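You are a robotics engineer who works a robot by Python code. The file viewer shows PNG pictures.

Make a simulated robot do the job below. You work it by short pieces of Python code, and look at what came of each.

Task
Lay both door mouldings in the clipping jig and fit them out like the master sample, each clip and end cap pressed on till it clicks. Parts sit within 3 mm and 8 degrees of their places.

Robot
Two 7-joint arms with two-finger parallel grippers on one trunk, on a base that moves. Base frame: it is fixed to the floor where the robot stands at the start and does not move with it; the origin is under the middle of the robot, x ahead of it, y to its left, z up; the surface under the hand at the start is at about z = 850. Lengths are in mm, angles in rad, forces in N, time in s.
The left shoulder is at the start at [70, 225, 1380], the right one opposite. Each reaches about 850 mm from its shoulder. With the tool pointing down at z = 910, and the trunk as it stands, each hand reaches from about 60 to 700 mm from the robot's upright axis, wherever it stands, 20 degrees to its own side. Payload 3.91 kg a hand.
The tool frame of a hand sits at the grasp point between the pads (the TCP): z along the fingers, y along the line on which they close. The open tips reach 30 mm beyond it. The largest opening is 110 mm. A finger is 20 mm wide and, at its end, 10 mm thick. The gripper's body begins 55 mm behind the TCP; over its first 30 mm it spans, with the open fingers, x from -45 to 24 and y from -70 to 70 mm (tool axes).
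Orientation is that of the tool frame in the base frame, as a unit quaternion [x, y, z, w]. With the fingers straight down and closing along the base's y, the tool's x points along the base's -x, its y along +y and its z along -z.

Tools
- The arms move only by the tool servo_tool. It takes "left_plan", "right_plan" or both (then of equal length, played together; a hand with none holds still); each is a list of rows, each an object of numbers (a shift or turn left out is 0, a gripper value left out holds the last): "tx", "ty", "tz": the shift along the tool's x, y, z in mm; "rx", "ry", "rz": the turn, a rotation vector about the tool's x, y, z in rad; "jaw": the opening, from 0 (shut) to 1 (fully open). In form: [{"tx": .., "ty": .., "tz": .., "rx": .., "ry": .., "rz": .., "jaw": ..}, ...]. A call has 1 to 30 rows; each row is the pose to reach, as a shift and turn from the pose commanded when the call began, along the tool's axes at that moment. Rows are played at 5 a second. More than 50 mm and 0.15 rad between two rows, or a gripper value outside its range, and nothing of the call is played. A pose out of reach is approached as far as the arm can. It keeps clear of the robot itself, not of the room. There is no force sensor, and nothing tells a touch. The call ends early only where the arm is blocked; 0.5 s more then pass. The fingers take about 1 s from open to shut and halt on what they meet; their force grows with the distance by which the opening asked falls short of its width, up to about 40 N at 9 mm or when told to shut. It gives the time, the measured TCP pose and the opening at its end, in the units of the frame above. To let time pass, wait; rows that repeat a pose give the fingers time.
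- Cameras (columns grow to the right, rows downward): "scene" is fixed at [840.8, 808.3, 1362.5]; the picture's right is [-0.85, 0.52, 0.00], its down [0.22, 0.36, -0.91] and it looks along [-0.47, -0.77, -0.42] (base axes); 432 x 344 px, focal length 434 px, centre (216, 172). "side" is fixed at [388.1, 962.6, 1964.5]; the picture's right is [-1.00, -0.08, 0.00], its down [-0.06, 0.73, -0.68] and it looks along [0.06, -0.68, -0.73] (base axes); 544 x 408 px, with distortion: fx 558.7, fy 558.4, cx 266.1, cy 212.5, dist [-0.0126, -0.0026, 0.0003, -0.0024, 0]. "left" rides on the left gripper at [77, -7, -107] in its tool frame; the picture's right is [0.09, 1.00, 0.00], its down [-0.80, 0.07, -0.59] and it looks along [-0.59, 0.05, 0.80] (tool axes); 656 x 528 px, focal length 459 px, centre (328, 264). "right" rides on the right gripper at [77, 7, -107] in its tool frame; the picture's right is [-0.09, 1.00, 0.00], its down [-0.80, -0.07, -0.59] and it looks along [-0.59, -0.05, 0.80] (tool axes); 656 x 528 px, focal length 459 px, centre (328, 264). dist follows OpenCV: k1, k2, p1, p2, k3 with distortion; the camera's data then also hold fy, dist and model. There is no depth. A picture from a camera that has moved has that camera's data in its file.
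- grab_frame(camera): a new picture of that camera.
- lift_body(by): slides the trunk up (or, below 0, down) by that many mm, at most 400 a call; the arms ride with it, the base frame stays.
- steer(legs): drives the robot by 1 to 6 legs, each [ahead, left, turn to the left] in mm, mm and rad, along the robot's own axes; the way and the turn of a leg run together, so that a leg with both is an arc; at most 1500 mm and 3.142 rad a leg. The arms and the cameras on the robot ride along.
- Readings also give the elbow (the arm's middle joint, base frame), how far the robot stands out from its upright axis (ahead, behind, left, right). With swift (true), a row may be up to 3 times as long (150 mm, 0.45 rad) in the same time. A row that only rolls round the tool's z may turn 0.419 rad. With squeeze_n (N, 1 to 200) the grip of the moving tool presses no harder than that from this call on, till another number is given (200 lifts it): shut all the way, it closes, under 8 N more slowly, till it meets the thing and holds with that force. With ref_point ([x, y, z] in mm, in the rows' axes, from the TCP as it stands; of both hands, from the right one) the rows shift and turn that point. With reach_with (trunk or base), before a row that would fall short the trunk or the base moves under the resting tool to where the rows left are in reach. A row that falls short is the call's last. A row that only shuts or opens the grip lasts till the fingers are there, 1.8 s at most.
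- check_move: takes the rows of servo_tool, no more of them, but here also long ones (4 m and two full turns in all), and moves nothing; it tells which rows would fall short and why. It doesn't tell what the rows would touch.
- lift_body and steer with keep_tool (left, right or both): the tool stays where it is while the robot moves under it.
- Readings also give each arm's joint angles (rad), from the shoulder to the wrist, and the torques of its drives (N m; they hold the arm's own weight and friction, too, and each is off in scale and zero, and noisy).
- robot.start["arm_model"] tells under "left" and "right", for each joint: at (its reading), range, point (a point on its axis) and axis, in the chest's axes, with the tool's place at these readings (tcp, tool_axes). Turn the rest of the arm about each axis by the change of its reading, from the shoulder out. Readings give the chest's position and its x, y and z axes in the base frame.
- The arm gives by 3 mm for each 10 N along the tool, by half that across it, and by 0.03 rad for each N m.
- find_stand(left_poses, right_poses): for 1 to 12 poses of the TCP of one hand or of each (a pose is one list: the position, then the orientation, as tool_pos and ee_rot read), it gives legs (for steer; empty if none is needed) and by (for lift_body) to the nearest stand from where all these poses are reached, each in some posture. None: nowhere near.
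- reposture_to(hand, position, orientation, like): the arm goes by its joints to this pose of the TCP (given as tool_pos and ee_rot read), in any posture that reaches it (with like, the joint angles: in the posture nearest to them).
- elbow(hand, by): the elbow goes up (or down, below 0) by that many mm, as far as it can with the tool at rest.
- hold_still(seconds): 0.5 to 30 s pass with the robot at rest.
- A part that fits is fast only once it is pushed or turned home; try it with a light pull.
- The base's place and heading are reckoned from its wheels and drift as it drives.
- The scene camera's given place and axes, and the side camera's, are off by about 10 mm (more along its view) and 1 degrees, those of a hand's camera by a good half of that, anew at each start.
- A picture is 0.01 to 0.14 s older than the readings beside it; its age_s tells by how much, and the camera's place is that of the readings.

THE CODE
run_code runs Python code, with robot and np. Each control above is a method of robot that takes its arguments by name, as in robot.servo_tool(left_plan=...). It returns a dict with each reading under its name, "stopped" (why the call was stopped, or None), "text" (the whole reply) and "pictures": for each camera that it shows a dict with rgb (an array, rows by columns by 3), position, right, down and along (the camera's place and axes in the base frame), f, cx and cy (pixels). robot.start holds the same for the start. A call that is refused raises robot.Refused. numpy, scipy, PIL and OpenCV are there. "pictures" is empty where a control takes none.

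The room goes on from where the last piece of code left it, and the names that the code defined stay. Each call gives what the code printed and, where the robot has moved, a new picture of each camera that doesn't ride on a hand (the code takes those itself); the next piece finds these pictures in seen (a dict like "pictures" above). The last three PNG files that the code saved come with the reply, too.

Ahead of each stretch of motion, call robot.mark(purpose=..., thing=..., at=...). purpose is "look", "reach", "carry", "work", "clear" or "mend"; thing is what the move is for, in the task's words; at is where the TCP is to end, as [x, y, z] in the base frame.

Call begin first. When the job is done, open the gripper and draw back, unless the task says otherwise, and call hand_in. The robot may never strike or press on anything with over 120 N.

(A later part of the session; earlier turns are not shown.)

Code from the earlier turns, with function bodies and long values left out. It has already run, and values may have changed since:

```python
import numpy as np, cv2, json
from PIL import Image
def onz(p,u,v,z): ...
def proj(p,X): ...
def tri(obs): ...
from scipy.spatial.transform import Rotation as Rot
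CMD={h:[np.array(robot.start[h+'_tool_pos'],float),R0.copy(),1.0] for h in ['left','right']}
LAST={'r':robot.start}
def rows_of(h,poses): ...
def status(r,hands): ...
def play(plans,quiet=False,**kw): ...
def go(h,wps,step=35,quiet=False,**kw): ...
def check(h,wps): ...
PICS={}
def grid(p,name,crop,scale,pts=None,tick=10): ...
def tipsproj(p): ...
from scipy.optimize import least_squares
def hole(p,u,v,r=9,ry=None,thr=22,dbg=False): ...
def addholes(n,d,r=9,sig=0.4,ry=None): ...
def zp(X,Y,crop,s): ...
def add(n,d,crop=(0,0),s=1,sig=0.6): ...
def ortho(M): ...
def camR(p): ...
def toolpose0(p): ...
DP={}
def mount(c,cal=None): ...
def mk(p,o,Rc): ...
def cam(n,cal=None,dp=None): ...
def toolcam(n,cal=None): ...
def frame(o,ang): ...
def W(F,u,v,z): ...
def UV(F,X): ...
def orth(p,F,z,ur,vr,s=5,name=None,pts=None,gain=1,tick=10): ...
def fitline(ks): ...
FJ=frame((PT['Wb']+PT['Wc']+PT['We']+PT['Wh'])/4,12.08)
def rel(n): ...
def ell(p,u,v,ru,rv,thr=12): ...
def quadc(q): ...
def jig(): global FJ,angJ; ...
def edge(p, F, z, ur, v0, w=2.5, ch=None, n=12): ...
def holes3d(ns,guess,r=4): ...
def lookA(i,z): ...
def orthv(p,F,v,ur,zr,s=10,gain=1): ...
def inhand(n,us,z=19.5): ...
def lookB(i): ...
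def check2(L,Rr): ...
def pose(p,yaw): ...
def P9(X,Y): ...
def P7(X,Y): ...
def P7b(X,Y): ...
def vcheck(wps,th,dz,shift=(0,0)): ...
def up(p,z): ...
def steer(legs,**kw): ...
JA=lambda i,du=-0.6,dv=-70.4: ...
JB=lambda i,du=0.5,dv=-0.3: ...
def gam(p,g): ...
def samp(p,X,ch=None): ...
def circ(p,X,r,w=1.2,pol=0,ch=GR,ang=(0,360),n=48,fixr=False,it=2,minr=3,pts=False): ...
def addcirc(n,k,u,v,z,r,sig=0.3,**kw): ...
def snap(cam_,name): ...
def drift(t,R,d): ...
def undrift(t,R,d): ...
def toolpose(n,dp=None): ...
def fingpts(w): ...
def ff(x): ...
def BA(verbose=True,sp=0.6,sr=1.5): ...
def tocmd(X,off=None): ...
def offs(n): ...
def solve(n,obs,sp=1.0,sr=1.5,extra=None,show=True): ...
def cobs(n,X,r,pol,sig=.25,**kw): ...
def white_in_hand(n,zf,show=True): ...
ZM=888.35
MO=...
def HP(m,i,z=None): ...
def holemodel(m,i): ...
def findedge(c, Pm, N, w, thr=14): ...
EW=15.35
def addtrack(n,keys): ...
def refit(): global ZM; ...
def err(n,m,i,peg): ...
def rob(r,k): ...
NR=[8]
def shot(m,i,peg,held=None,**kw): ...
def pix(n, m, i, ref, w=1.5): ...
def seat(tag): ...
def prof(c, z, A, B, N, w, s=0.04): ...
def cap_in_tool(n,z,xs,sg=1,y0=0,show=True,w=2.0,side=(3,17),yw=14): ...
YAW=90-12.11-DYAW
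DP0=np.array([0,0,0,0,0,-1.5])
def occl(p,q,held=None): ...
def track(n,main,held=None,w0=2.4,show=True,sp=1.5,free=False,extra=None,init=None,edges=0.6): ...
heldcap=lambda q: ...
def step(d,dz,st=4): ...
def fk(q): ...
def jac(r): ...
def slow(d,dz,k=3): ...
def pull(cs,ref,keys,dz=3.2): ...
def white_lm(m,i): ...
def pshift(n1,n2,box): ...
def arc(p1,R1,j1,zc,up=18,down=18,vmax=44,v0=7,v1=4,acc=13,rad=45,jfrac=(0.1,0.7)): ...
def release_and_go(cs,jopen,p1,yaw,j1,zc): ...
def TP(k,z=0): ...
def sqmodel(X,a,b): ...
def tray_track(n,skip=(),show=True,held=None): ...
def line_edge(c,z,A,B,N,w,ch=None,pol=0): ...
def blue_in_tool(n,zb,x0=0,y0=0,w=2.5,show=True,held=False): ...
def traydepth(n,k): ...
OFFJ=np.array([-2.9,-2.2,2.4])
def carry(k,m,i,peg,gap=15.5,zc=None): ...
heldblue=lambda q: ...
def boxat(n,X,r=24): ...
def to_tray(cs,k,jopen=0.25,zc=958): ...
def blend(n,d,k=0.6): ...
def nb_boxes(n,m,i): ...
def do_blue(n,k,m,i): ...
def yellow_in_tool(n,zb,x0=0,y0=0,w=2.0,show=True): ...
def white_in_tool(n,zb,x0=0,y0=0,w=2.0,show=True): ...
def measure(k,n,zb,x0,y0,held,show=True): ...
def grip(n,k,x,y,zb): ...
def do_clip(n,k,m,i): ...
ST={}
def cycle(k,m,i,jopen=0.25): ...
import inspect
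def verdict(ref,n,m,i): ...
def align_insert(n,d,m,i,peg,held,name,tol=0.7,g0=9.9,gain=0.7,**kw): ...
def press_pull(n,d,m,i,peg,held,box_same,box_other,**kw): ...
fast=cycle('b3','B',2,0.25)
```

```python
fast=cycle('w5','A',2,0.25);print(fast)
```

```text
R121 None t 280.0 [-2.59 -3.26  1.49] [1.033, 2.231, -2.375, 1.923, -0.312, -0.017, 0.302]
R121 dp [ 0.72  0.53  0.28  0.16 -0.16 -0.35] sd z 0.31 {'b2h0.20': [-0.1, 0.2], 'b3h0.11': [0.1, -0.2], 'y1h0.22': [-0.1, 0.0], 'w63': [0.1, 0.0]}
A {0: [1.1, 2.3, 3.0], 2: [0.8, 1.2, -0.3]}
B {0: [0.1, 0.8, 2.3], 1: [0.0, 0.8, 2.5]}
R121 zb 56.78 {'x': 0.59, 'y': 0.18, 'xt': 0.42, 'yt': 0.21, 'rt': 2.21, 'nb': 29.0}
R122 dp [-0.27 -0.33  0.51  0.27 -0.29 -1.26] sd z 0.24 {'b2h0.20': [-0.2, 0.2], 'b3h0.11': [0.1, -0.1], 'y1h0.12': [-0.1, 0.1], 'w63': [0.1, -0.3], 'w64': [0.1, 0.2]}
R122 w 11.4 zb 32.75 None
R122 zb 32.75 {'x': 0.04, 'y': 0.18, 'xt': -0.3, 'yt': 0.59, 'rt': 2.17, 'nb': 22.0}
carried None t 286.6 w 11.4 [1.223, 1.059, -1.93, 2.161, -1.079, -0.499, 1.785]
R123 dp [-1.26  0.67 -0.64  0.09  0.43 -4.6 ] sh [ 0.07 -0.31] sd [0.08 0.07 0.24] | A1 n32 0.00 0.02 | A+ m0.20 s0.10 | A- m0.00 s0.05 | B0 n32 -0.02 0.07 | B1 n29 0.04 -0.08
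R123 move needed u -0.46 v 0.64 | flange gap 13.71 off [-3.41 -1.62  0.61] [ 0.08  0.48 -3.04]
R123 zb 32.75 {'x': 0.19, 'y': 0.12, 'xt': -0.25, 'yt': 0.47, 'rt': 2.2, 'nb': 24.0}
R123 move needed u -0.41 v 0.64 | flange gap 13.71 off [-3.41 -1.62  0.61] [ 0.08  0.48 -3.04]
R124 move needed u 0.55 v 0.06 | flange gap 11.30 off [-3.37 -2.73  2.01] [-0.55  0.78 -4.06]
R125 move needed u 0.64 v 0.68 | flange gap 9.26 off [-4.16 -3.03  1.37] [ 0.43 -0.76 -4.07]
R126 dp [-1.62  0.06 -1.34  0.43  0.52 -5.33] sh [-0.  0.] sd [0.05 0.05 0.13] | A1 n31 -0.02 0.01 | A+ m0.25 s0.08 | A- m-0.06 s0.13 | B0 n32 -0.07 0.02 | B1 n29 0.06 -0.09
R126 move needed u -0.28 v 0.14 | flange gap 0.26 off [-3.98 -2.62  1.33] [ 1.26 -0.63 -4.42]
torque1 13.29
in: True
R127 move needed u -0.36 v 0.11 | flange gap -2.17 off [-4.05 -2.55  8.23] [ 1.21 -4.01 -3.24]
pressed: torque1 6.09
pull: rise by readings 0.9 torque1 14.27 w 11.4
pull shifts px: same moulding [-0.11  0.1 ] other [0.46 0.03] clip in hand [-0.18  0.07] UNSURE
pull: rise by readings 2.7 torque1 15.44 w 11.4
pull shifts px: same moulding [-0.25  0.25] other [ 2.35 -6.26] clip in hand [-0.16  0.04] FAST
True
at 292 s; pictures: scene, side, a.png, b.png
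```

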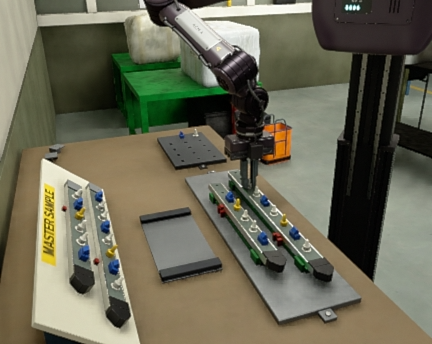

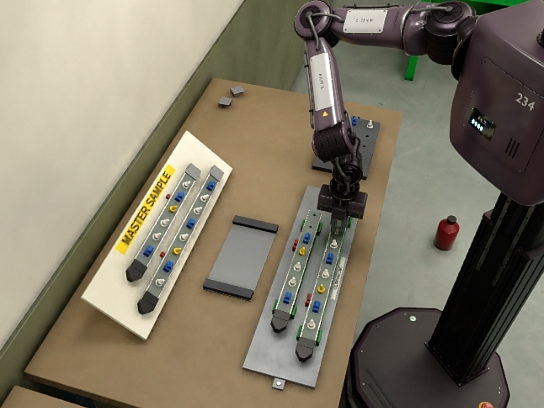

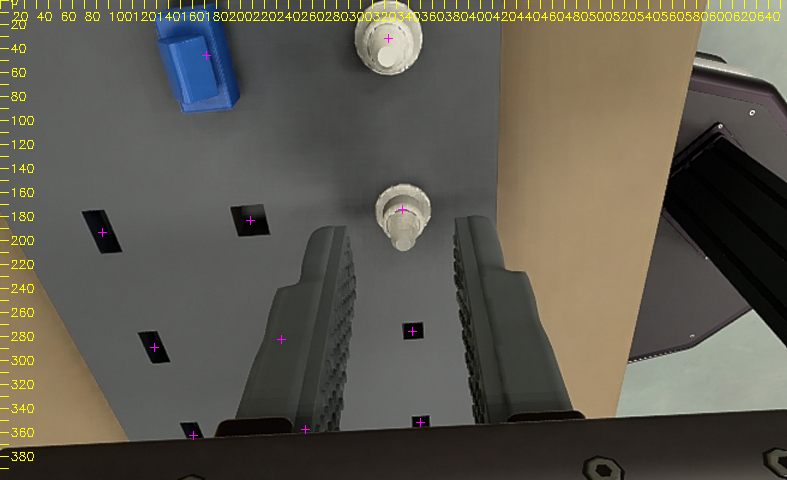

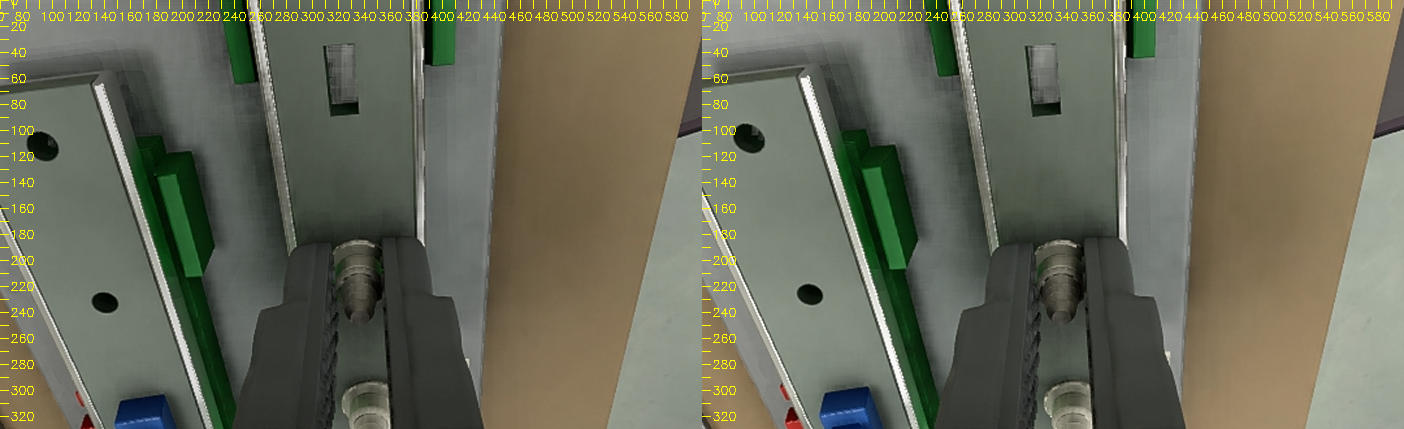

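```python
seat('x')
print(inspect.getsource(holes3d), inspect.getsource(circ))
for n in ['R107','R109','R110','R123','R124','R125','R126','R127']:
    c0=cam(n,None,np.r_[DP[n][:2],0,0,0,DP[n][5]])
    out=[]
    for i in (0,1):
        X=HP('B',i)
        if not(10<proj(c0,X)[1]<300): continue
        o=circ(cam(n),X,3.6,w=1.5,pol=1,n=32)
        o2=circ(cam(n),X,3.6,w=1.5,pol=-1,n=32)
        out.append((i,None if o is None else (round(o['r'],2),o['n']),None if o2 is None else (round(o2['r'],2),o2['n'])))
    print(n,DP[n],out)
grid(PICS['R126'],'a.png',(0,30,330,340),3.5)
grid(PICS['R109'],'b.png',(0,0,330,310),3.5)
```

```text
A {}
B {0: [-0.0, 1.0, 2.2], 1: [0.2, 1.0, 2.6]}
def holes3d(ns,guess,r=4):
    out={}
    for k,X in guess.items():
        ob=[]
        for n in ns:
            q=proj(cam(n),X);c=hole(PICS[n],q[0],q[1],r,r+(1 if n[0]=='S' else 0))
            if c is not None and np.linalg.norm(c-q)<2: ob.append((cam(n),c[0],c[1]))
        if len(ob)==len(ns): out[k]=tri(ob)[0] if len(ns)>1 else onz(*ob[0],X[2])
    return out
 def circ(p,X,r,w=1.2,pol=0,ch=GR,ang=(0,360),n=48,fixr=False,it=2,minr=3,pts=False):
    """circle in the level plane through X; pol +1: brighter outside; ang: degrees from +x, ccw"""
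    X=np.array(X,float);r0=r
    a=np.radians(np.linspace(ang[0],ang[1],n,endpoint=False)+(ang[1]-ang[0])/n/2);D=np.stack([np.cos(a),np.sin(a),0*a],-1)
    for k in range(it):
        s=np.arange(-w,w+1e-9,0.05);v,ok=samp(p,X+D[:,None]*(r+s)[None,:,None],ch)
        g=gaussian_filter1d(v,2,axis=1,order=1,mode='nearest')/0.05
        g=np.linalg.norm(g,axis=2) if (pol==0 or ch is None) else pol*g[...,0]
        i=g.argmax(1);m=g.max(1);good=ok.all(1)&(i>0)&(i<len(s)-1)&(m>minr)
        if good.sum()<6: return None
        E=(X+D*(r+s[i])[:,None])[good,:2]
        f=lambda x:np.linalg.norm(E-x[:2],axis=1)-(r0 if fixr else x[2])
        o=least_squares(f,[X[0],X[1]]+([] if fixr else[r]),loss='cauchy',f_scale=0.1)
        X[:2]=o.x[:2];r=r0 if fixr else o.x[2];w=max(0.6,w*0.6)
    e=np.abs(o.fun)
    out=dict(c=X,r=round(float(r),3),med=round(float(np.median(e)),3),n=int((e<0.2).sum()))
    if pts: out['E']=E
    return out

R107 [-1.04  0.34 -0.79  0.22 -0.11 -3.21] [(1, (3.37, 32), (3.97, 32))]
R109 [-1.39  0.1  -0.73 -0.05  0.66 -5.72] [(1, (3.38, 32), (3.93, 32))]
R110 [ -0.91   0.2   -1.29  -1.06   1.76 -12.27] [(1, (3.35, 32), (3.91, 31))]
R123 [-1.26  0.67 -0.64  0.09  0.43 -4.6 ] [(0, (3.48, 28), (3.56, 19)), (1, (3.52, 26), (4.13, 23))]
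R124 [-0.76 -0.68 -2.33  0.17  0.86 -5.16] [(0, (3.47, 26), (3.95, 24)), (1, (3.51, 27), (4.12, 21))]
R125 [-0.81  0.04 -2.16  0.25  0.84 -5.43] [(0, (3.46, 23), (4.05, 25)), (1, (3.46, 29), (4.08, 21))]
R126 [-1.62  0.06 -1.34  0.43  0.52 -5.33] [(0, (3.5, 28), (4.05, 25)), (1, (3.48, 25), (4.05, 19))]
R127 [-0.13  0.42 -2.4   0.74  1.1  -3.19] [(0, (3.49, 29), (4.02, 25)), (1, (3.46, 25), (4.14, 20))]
at 292 s; pictures: a.png, b.png
```

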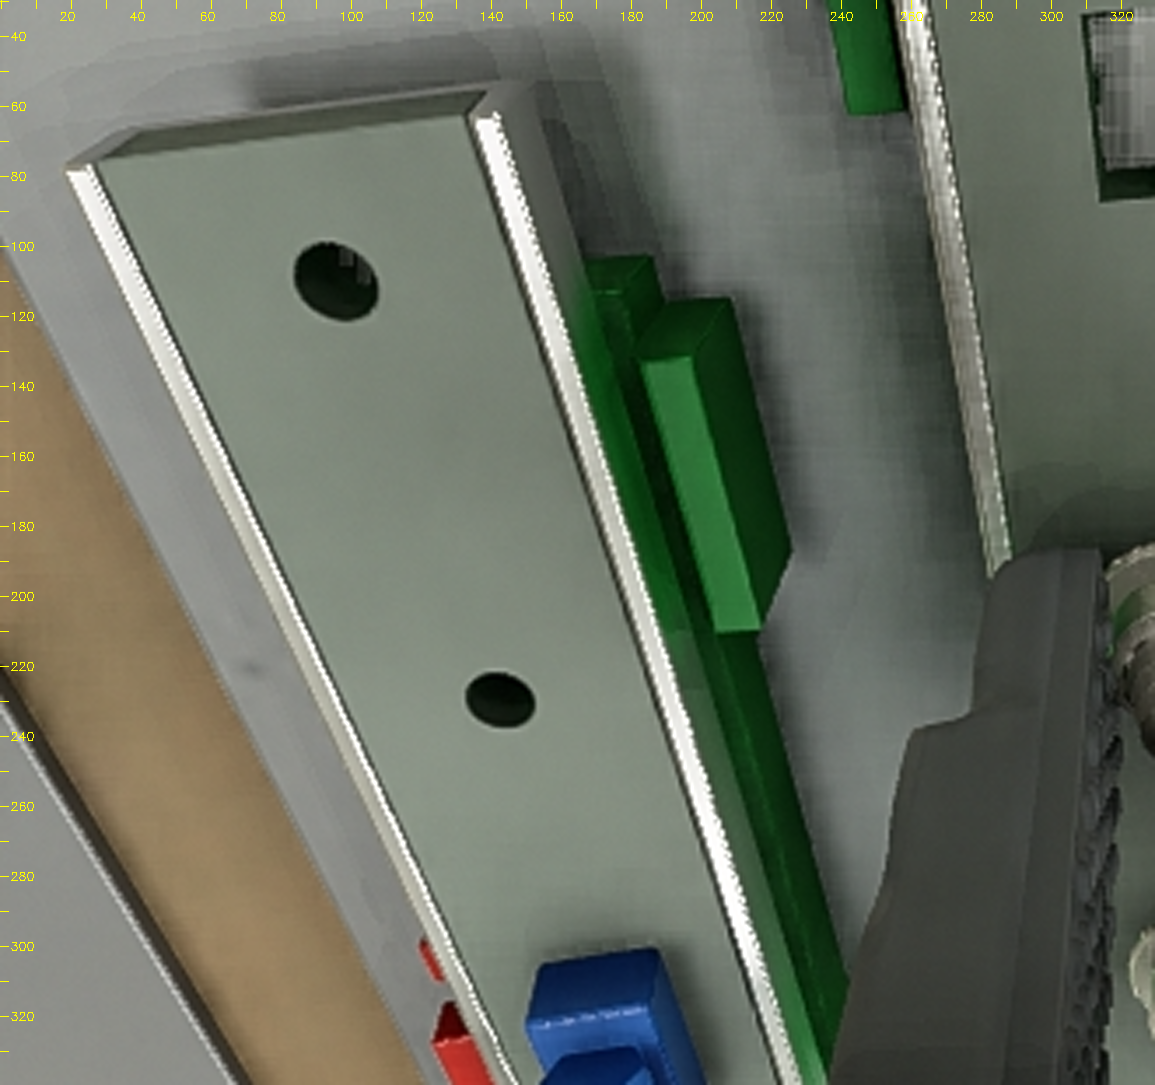

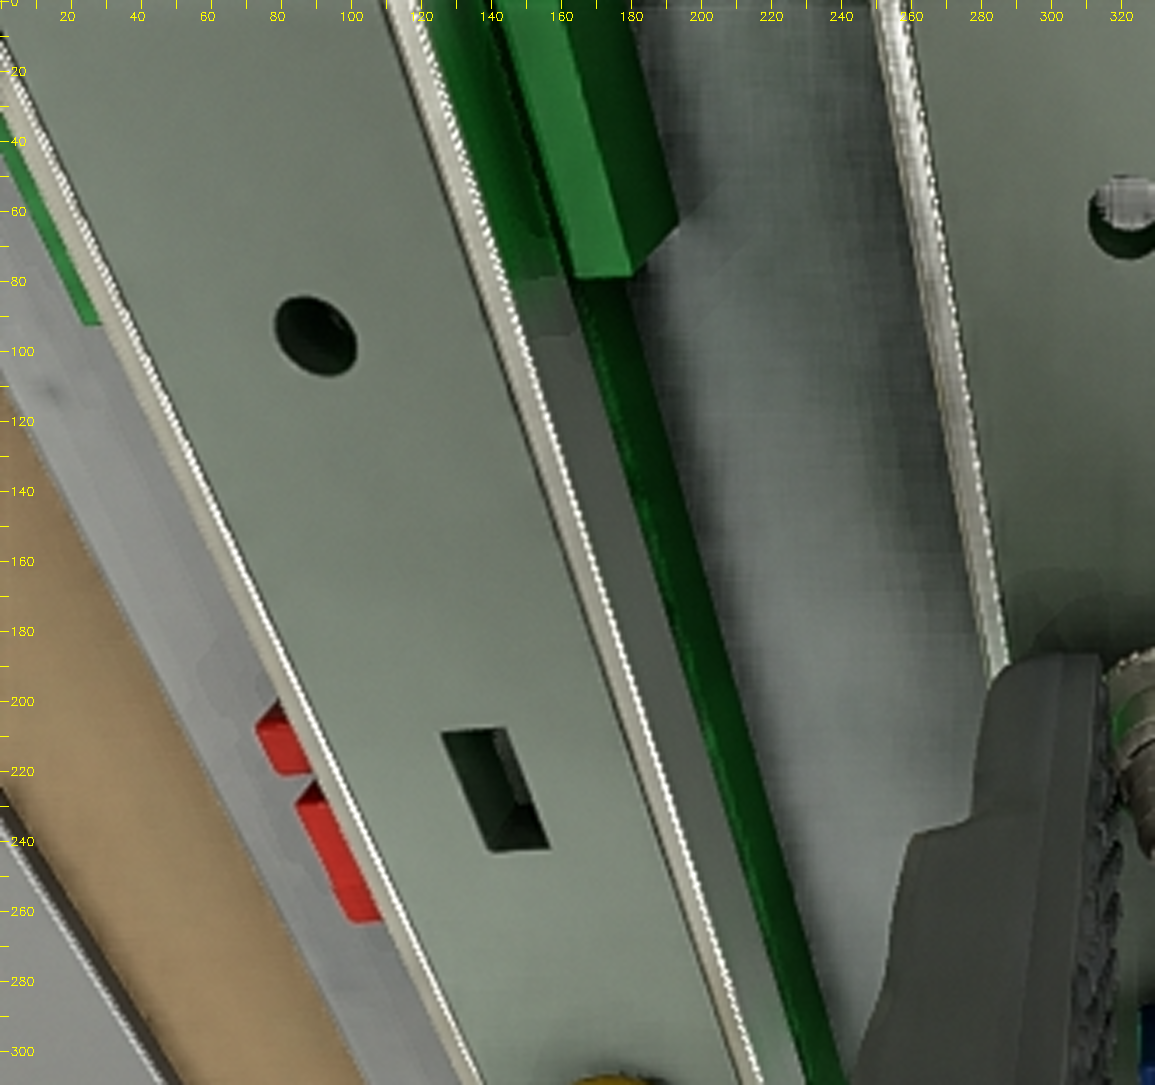

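```python
print('FJ',FJ);
for m in 'AB': print(m,MO[m]['F'],UV(FJ,MO[m]['F'][0]),np.degrees(np.arctan2(*MO[m]['F'][1][1::-1])))
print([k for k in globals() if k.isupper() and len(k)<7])
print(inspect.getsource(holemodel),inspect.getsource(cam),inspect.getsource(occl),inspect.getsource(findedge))
snap('side','Sx');snap('scene','Cx')
q=proj(cam('Sx'),HP('B',3)).astype(int);a=grid(PICS['Sx'],None,(q[0]-50,q[1]-60,q[0]+50,q[1]+100),6)
q=proj(cam('Cx'),HP('B',3)).astype(int);b=grid(PICS['Cx'],None,(q[0]-50,q[1]-60,q[0]+70,q[1]+100),6)
Image.fromarray(np.hstack([a,b])).save('a.png')
```

```text
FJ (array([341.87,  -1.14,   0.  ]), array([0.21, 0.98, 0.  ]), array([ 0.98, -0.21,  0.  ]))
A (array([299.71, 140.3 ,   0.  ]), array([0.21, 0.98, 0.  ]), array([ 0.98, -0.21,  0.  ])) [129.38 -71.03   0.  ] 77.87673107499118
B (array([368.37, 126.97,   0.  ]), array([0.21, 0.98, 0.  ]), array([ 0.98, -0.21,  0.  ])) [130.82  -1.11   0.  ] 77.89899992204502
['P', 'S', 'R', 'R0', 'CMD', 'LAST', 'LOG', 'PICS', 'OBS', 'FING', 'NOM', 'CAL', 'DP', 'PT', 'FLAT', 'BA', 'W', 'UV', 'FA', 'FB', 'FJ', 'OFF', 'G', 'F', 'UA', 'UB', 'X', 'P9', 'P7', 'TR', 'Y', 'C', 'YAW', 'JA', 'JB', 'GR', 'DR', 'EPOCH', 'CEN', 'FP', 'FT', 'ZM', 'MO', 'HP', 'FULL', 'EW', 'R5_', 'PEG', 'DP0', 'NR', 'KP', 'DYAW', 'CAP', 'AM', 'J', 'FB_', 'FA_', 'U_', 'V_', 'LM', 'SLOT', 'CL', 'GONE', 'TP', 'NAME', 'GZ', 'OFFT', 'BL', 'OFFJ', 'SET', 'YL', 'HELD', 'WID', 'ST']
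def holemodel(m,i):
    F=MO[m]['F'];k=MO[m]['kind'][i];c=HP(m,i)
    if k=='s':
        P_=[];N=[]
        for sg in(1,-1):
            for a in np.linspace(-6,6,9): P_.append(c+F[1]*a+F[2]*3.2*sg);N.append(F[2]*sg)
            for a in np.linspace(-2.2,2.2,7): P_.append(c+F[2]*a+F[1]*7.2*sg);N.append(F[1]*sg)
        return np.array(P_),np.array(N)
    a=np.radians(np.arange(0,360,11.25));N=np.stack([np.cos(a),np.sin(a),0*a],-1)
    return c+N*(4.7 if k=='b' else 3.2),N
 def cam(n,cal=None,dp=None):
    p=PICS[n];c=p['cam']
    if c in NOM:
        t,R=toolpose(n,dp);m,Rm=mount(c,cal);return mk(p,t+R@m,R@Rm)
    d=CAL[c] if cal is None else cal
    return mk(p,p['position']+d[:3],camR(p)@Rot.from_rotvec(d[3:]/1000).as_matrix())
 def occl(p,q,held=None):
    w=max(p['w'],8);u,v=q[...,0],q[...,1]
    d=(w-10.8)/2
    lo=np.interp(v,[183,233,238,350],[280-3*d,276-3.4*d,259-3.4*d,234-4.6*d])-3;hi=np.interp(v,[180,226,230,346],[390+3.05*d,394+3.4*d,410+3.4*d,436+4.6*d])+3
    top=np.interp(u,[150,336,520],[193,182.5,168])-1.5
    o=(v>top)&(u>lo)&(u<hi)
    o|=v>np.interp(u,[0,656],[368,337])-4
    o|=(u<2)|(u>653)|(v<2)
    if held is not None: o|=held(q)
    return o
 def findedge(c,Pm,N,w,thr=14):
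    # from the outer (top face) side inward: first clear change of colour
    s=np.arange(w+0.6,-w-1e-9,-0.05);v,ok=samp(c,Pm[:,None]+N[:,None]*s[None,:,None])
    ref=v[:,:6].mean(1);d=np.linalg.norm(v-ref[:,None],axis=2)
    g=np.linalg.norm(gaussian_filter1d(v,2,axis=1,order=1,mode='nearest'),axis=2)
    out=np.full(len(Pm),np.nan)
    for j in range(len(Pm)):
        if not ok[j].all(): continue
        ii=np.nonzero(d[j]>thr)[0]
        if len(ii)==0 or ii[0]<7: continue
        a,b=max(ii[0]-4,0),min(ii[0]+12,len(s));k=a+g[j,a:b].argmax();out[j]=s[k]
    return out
at 292 s; pictures: a.png
```

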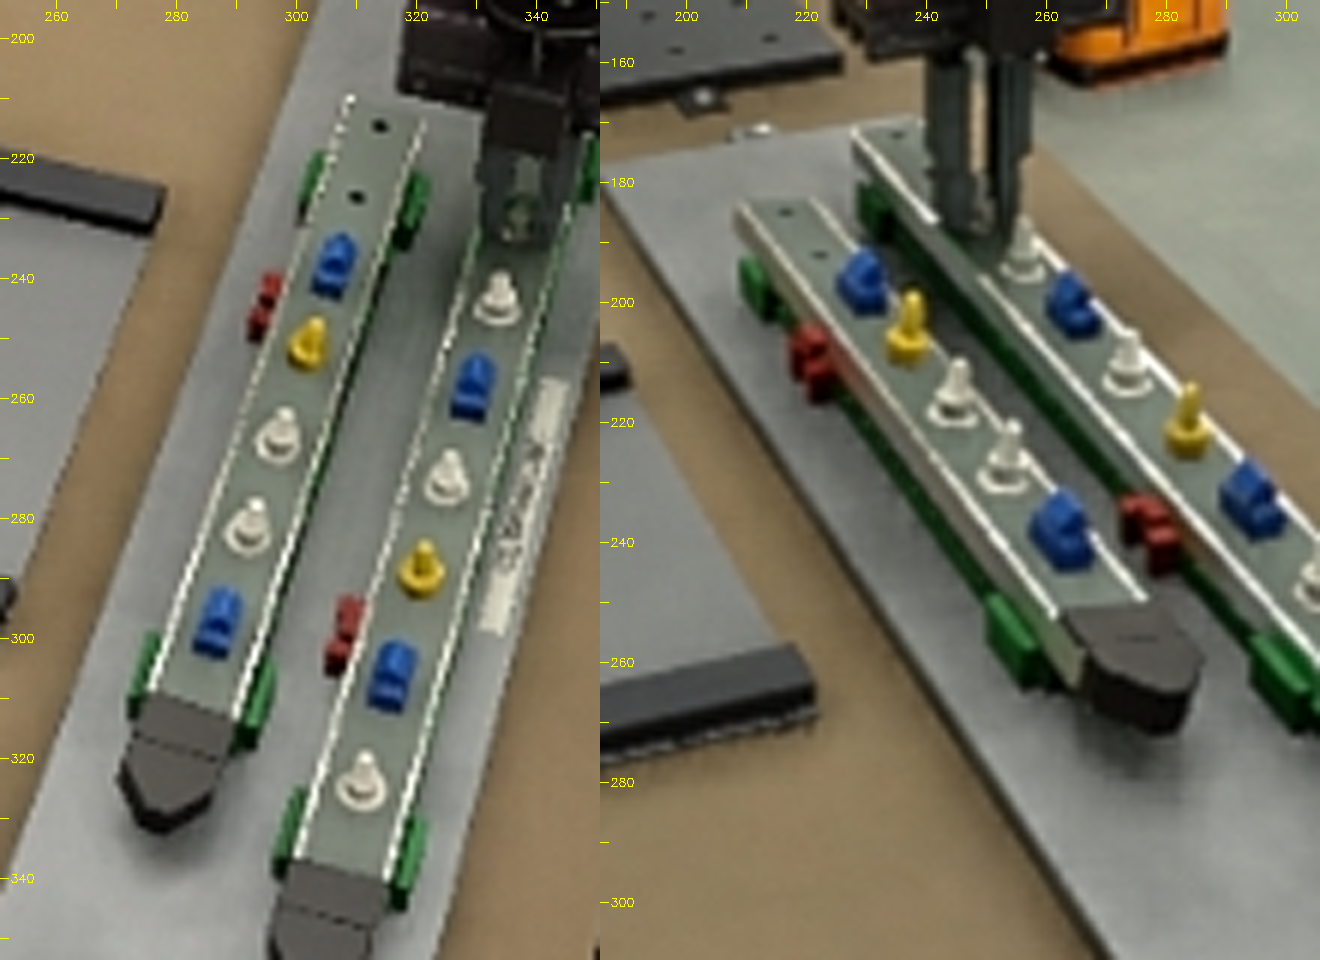

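```python
Image.fromarray(np.vstack([grid(PICS[n],None,(210,0,430,90),5) for n in('R114','R118','R120')])).save('a.png')
def ph(n,u,v,z,m='B'): return (UV(MO[m]['F'],onz(cam(n),u,v,ZM+z))-[0,0,ZM]).round(2)
for n,pts in (('R114',[(247.5,51),(262,50),(388.5,37),(404.5,36)]),('R126',[(183,133),(197,131.5),(204,210),(217,209.5)]),('R109',[(163,79),(180,78.5),(24,92)])):
    print(n,[ph(n,u,v,-7.5) for u,v in pts])
Image.fromarray(np.hstack([grid(PICS[n],None,(90,240,200,350),5) for n in('R123','R126')]+[grid(PICS['R109'],None,(50,170,160,280),5)])).save('b.png')
```

```text
R114 [array([-115.92,   25.35,   -7.5 ]), array([-115.8 ,   20.59,   -7.5 ]), array([-116.04,  -20.38,   -7.5 ]), array([-115.88,  -25.46,   -7.5 ])]
R126 [array([-146.21,  -21.8 ,   -7.5 ]), array([-146.32,  -26.55,   -7.5 ]), array([-116.98,  -21.42,   -7.5 ]), array([-116.8 ,  -26.26,   -7.5 ])]
R109 [array([-115.91,  -20.21,   -7.5 ]), array([-115.58,  -25.48,   -7.5 ]), array([-116.11,   24.55,   -7.5 ])]
at 292 s; pictures: a.png, b.png
```

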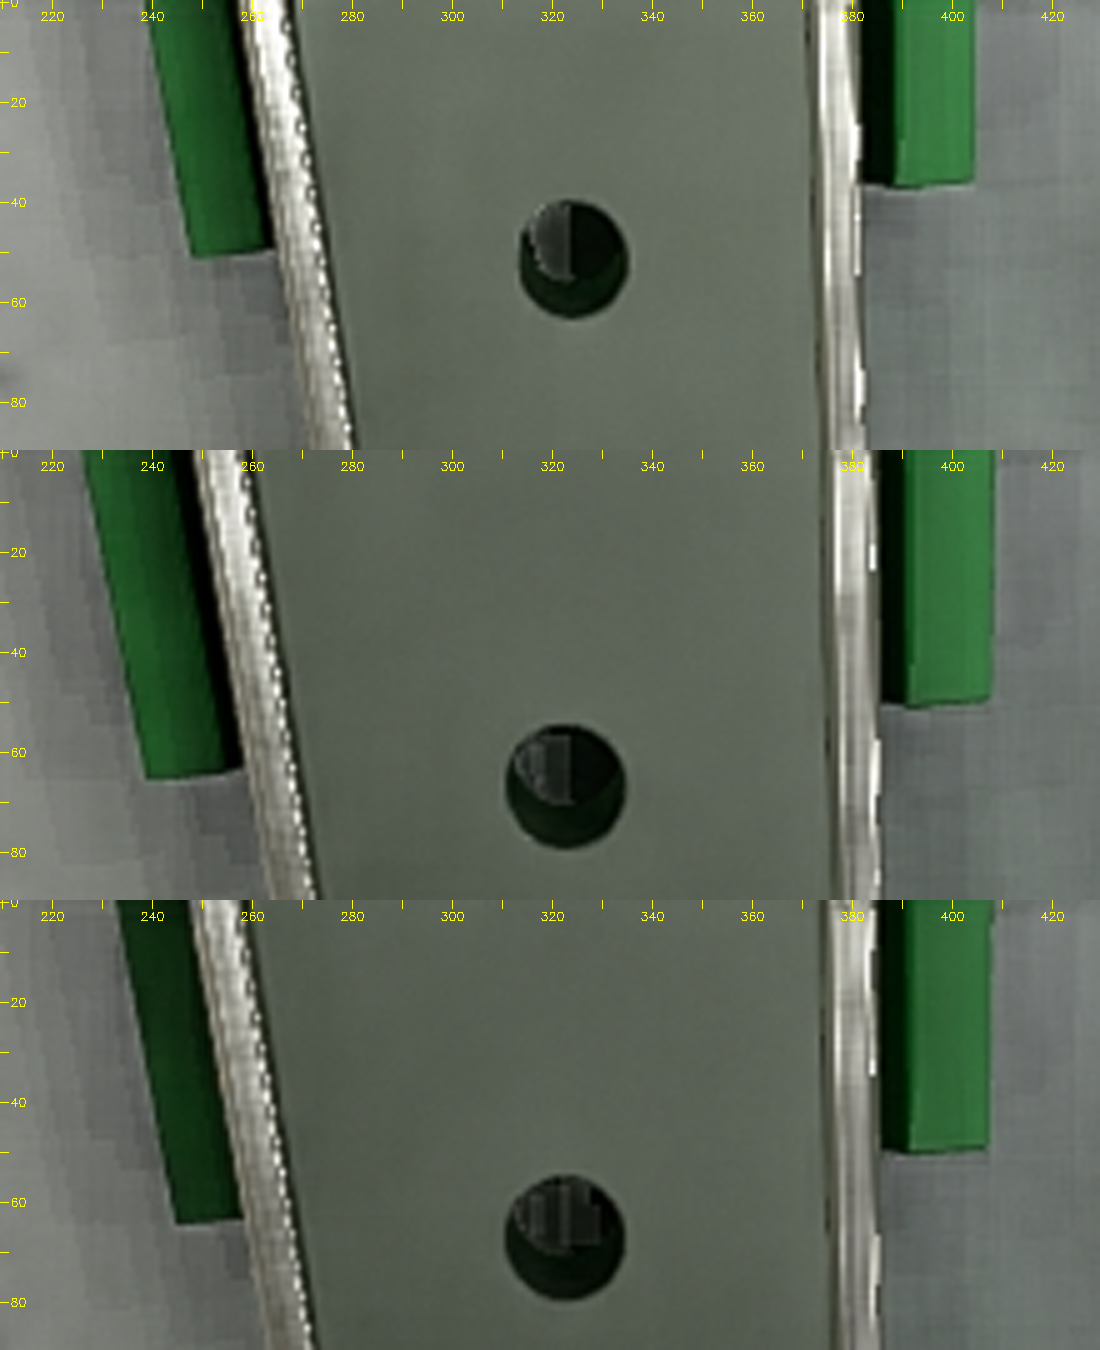

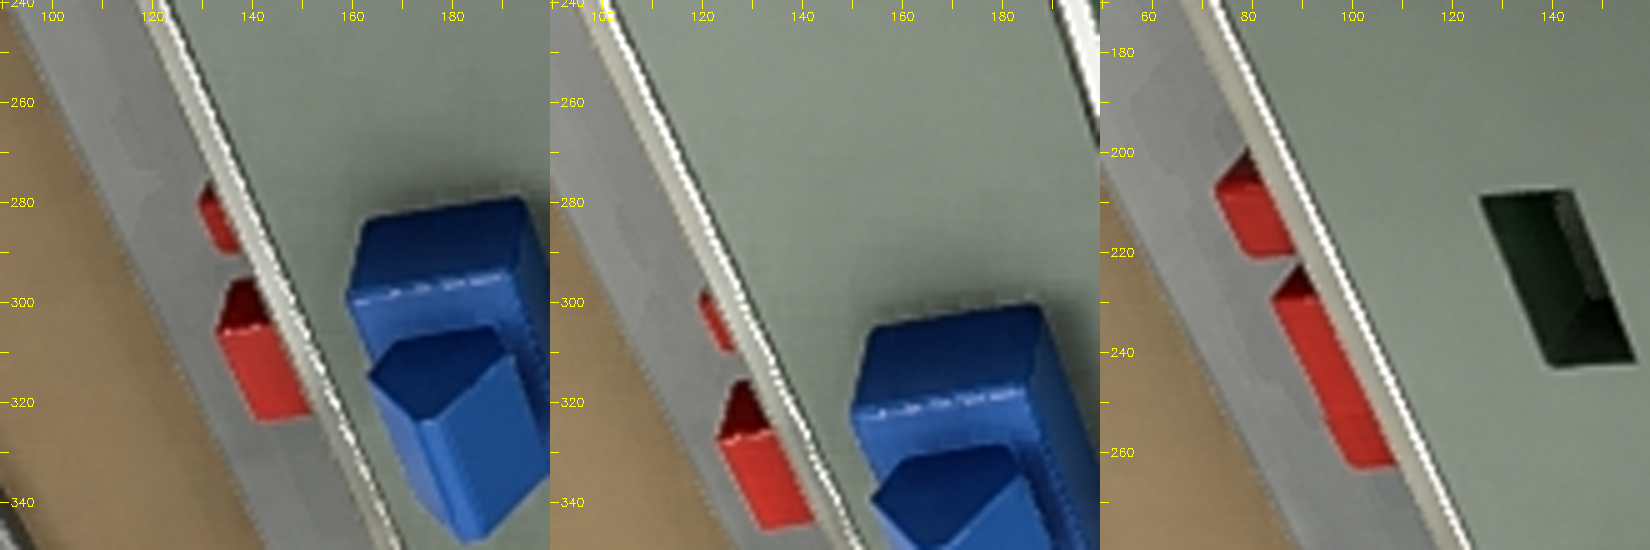

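```python
Image.fromarray(np.hstack([gam(grid(PICS['R123'],None,(170,90,250,210),7)),gam(grid(PICS['R126'],None,(160,100,240,220),7))])).save('a.png')
Image.fromarray(np.vstack([gam(grid(PICS[n],None,(225,10,420,80),6)) for n in('R123','R126','R127')])).save('b.png')
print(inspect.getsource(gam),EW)
```

```text
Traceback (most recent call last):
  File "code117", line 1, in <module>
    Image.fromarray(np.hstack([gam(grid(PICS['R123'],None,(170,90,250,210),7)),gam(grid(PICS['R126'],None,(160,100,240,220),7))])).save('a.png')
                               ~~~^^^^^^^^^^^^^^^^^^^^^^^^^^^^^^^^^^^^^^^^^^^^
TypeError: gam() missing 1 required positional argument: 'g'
at 292 s; pictures: none, as the robot has not moved
```

```python
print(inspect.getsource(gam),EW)
G_=lambda im,g=0.7:(255*(im/255.)**g).astype(np.uint8)
Image.fromarray(np.hstack([G_(grid(PICS['R123'],None,(170,90,250,210),7)),G_(grid(PICS['R126'],None,(160,100,240,220),7))])).save('a.png')
Image.fromarray(np.vstack([G_(grid(PICS[n],None,(225,10,420,80),6)) for n in('R123','R126','R127')])).save('b.png')
```

```text
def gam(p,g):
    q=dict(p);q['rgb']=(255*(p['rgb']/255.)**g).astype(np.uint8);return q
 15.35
at 292 s; pictures: a.png, b.png
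```

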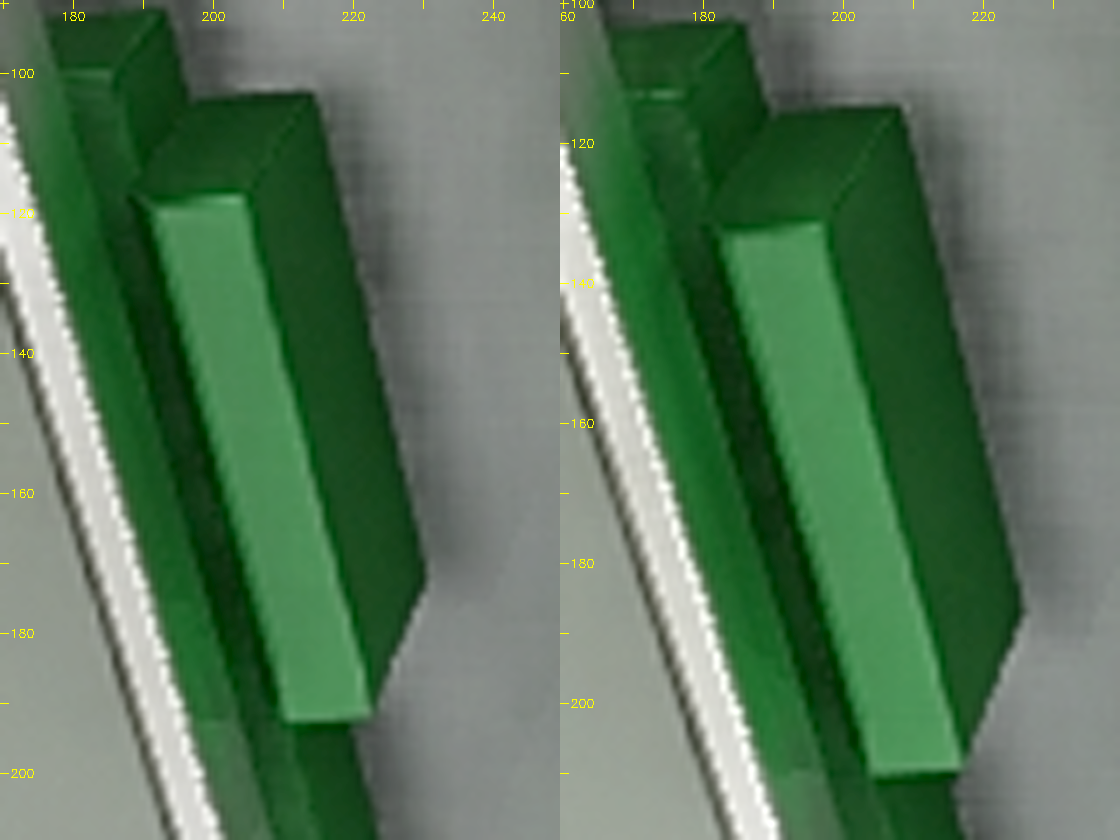

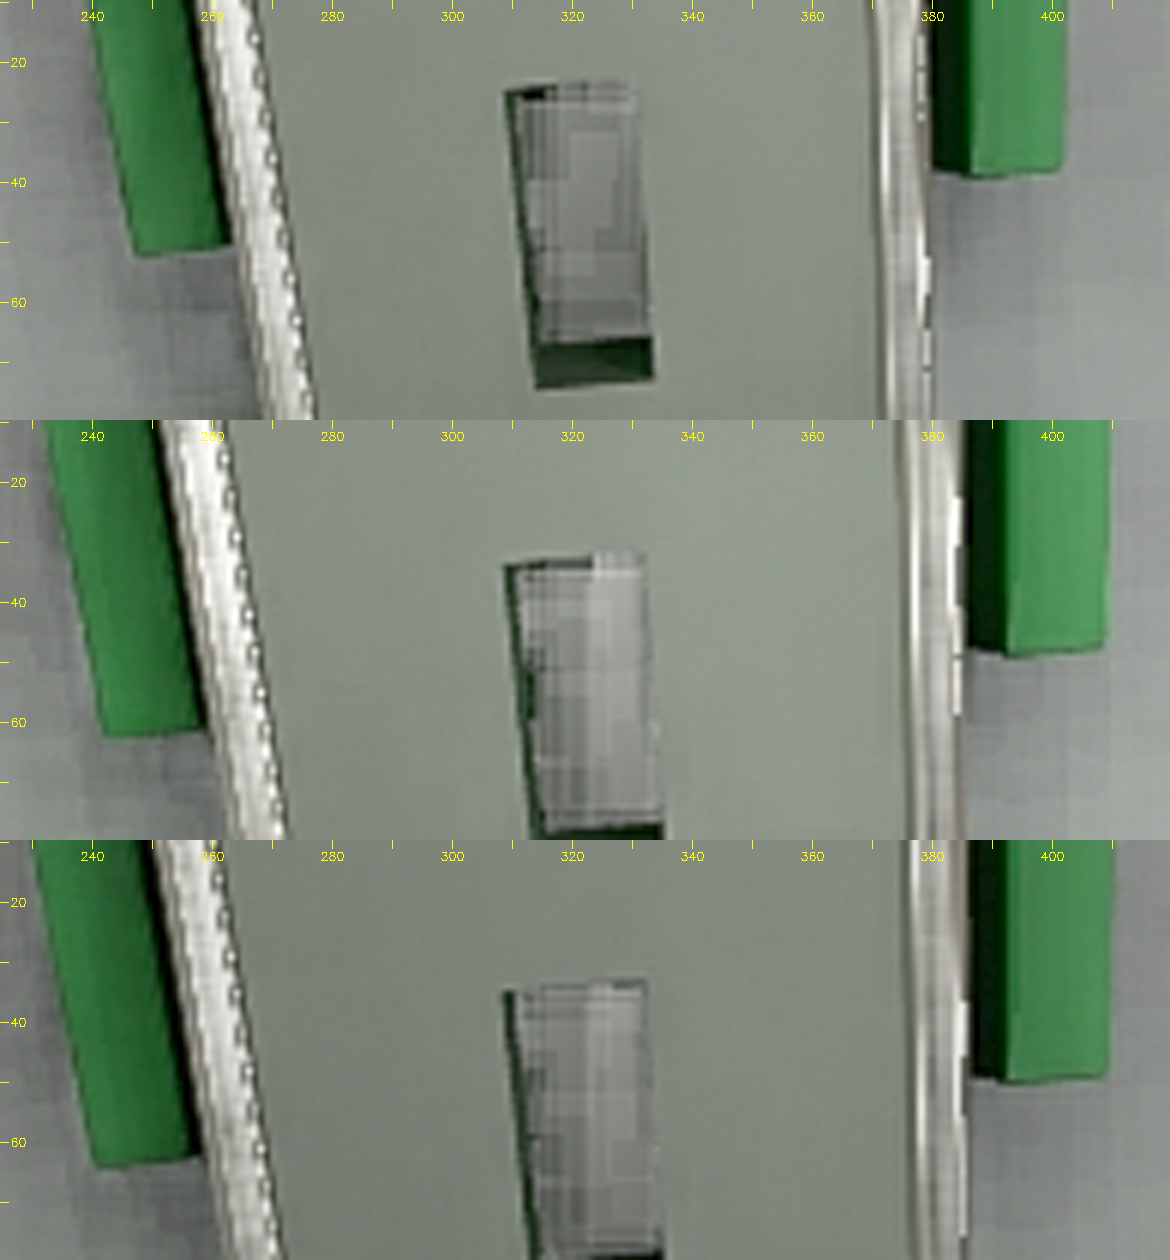

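```python
FN=MO['B']['F']  # stand-in for the short nest's frame
WP=lambda u,v,z:W(FN,u,v,ZM+z)
OB={'R123':[((-146,-20.5),(191.3,119)),((-146,-25.5),(204.5,117)),((-116,-20.5),(210,192.5)),((-116,-25.5),(222.7,191.7)),((-166,-44.5),(247.3,52.3)),((-166,-90.5),(386.8,39.3)),((-166,-95.5),(401.7,38))],
    'R126':[((-146,-20.5),(182.8,133)),((-146,-25.5),(197.3,131)),((-116,-20.5),(204,210.2)),((-116,-25.5),(217,209.3)),((-166,-44.5),(242,62.5)),((-166,-90.5),(392.5,49.3)),((-166,-95.5),(409,47.7))],
    'R114':[((-116,25.5),(247.5,51)),((-116,-20.5),(388.5,37)),((-116,-25.5),(404.5,36))]}
DPJ={}
for n,ob in OB.items():
    Xs=np.array([WP(*a,-7.5) for a,_ in ob]);uv=np.array([b for _,b in ob])
    f=lambda d:np.r_[(d-DP0)/[2,2,.8,1.2,1.2,2.5],((proj(cam(n,None,d),Xs)-uv)/.4).ravel()]
    o=least_squares(f,np.zeros(6));DPJ[n]=o.x;print(n,o.x,np.round(proj(cam(n,None,o.x),Xs)-uv,1).tolist())
def mfit(ns,m,holes,F0,cams,urange=(-165,-95),prior=[3,3,3,5,30,30]):
    """pose of a moulding (du,dv,dz at uc, yaw,pitch,roll in mrad)"""
    uc=np.mean(urange);x=np.zeros(6);x[2]=2 if len(ns)>1 else 0
    def T(x,L):
        L=np.array(L,float);q=L-[uc,0,0];q=Rot.from_rotvec(np.array([x[5],x[4],x[3]])/1000).apply(q)+[uc,0,0]+x[:3]
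        return F0[0]+q[:,:1]*F0[1]+q[:,1:2]*F0[2]+np.array([0,0,1.])*(ZM+q[:,2:3])
    for w in(2.4,1.2,.7):
        it=[]
        for n in ns:
            c=cams[n]
            for i in holes:
                a=np.radians(np.arange(0,360,11.25));Nl=np.stack([np.cos(a),np.sin(a),0*a],-1);L=Nl*3.2+[MO[m]['U'][i],0,0];it.append((n,L,Nl,.12,'h%d'%i))
            for sg in(1,-1):
                us=np.arange(*urange,2.);L=np.c_[us,0*us+sg*EW,0*us];it.append((n,L,np.tile([0,-sg,0.],(len(us),1)),.3,'e%d'%sg))
        obs=[]
        for n,L,Nl,sg,nm in it:
            c=cams[n];Pm=T(x,L);N=T(x,L+Nl)-Pm;vis=~occl(PICS[n],proj(c,Pm))&~occl(PICS[n],proj(c,Pm+N*3))
            if vis.sum()<6: continue
            s=findedge(c,Pm[vis],N[vis],w,thr=14 if nm[0]=='h' else 20);g=np.isfinite(s)
            if g.sum()>5: obs.append((n,L[vis][g],Nl[vis][g],proj(c,(Pm[vis]+N[vis]*s[:,None])[g]),sg,nm))
        def res(x,ob):
            n,L,Nl,q,sg,nm=ob;c=cams[n];a=proj(c,T(x,L));Tn=np.c_[-Nl[:,1],Nl[:,0],0*Nl[:,0]];t=proj(c,T(x,L+Tn))-a;nn=proj(c,T(x,L+Nl))-a
            e=q-a;r=(e[:,0]*t[:,1]-e[:,1]*t[:,0])/(nn[:,0]*t[:,1]-nn[:,1]*t[:,0])
            if nm[0]=='h': r=r-np.median(r)*.9
            return r
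        o=least_squares(lambda x:np.concatenate([x/prior]+[rob(res(x,ob)/ob[4],3) for ob in obs]),x);x=o.x
    print(ns,'pose',x,'sd',np.sqrt(np.diag(np.linalg.inv(o.jac.T@o.jac))),[(ob[0],ob[5],len(ob[1]),round(np.median(res(x,ob)),2)) for ob in obs]);return x
cams={n:cam(n,None,DPJ[n]) for n in DPJ}
x1=mfit(['R123','R126'],'B',[0,1],FN,cams,prior=[3,3,3,5,10,10])
x0=mfit(['R114'],'B',[1],FN,cams,urange=(-130,-80),prior=[3,3,.2,5,1,1])
```

```text
R123 [-1.17  0.16  1.67 -0.2   0.35 -2.27] [[-0.4, -0.9], [0.0, -0.0], [0.7, 0.3], [0.4, 0.2], [-1.0, -0.1], [-0.1, 0.3], [0.6, 0.2]]
R126 [-1.51 -0.47  0.93 -0.37  0.44 -1.86] [[-0.4, -0.7], [-0.2, 0.2], [0.4, -0.1], [0.6, -0.1], [-0.7, 0.3], [0.1, 0.1], [0.4, 0.2]]
R114 [-0.6   0.49  0.44 -0.03  0.04 -2.2 ] [[-0.1, -0.1], [0.2, 0.3], [-0.1, -0.2]]
['R123', 'R126'] pose [-0.71 -0.25  3.34 -0.64  7.7  86.19] sd [0.1  0.12 0.24 2.09 4.22 4.72] [('R123', 'h0', 32, np.float64(0.02)), ('R123', 'h1', 32, np.float64(0.02)), ('R123', 'e1', 35, np.float64(-0.16)), ('R123', 'e-1', 35, np.float64(0.26)), ('R126', 'h0', 32, np.float64(0.02)), ('R126', 'h1', 32, np.float64(0.02)), ('R126', 'e1', 35, np.float64(-0.26)), ('R126', 'e-1', 35, np.float64(0.24))]
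['R114'] pose [-0.09  0.34 -0.09  2.61 -0.02  0.02] sd [0.05 0.03 0.18 2.45 1.   1.  ] [('R114', 'h1', 32, np.float64(0.02)), ('R114', 'e1', 24, np.float64(-0.0)), ('R114', 'e-1', 23, np.float64(-0.03))]
at 292 s; pictures: none, as the robot has not moved
```

```python
cs=ST['cs']
robot.mark(purpose='clear',thing='white clip',at=(cs+[0,0,28]).tolist())
go('right',[(cs+[0,0,-1.5],None,None,3),(cs+[0,0,-1.5],None,0.25)],quiet=True)
Xn=W(FN,-170.7-10-3.5,-6,ZM-5+30)
robot.mark(purpose='mend',thing='short door moulding',at=Xn.tolist())
b=arc(tocmd(Xn,OFFJ),YAW,0.0,cs[2]+33,up=24,down=14,jfrac=(0.15,0.8));r=play({'right':b},quiet=True)
print(r['stopped'],r['t'],r['right_grip_width'])
NR[0]+=1;n='R%d'%NR[0];snap('right',n);DP[n]=np.r_[DP0[:2],0,0,0,DP0[5]]
print(UV(FN,toolpose(n)[0])-[0,0,ZM+30],offs(n))
grid(PICS[n],'a.png',(0,0,656,400),1.8,proj(cam(n),np.array([HP('A',0),HP('A',1),HP('B',0),HP('B',1),WP(-146,-25.5,-7.5),WP(-146,25.5,-7.5),WP(-166,-44.5,-7.5),WP(-196,-44.5,-7.5)])))
seat('y')
```

```text
None 295.0 0.0
[-185.28   -7.08   -6.28] (array([-4.19, -3.03,  1.12]), array([-0.91, -0.19, -0.3 ]))
A {}
B {0: [-0.1, 0.7, 2.6], 1: [0.0, 1.2, 2.7]}
at 295 s; pictures: scene, side, a.png
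```

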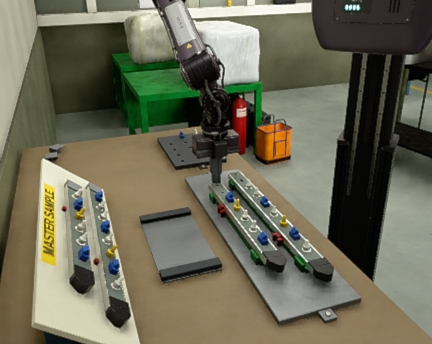

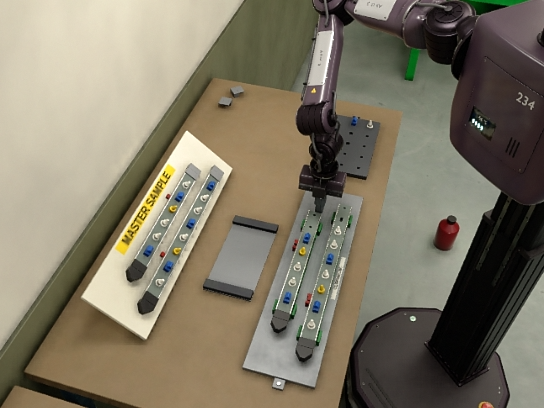

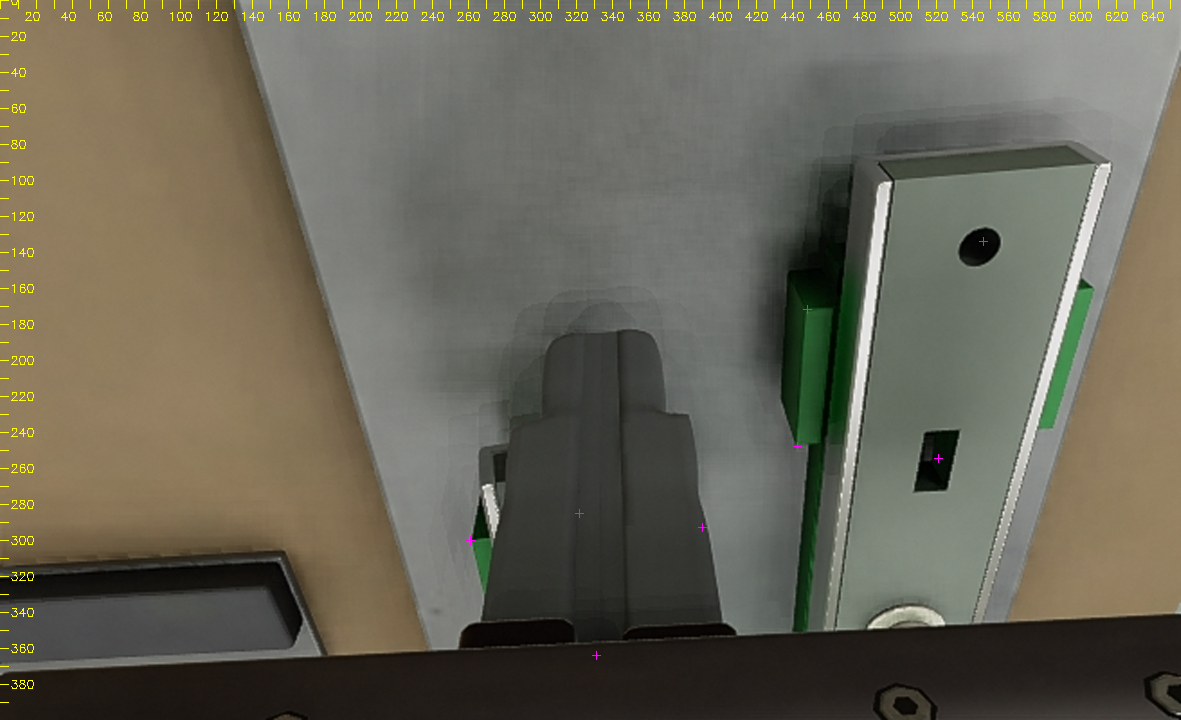

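```python
c=CMD['right'][0].copy()
robot.mark(purpose='mend',thing='short door moulding',at=(toolpose(n)[0]+FN[1]*6).tolist())
r=play({'right':[(c+FN[1]*s,CMD['right'][1],CMD['right'][2]) for s in(2.2,3.8,4.6,5.2,5.7,6.1)]},quiet=True)
NR[0]+=1;n='R%d'%NR[0];snap('right',n);DP[n]=np.r_[DP0[:2],0,0,0,DP0[5]]
print(UV(FN,toolpose(n)[0])-[0,0,ZM+30],offs(n))
grid(PICS[n],'a.png',(200,100,656,400),2.4,proj(cam(n),np.array([HP('A',0),HP('A',1),WP(-146,25.5,-7.5),WP(-166,-44.5,-7.5),WP(-196,-44.5,-7.5),WP(-170,18,0)])))
seat('z')
q=proj(cam('Cx'),HP('B',3)).astype(int)
Image.fromarray(np.hstack([grid(PICS[x],None,(q[0]-40,q[1]-40,q[0]+60,q[1]+70),6) for x in('Cy','Cz')])).save('b.png')
```

```text
[-177.84   -4.71   -4.49] (array([-1.56, -2.23,  2.91]), array([-1.42, -0.74, -1.21]))
A {}
B {0: [1.2, 0.6, 2.5], 1: [2.8, 0.6, 3.2]}
at 297 s; pictures: scene, side, a.png, b.png
```

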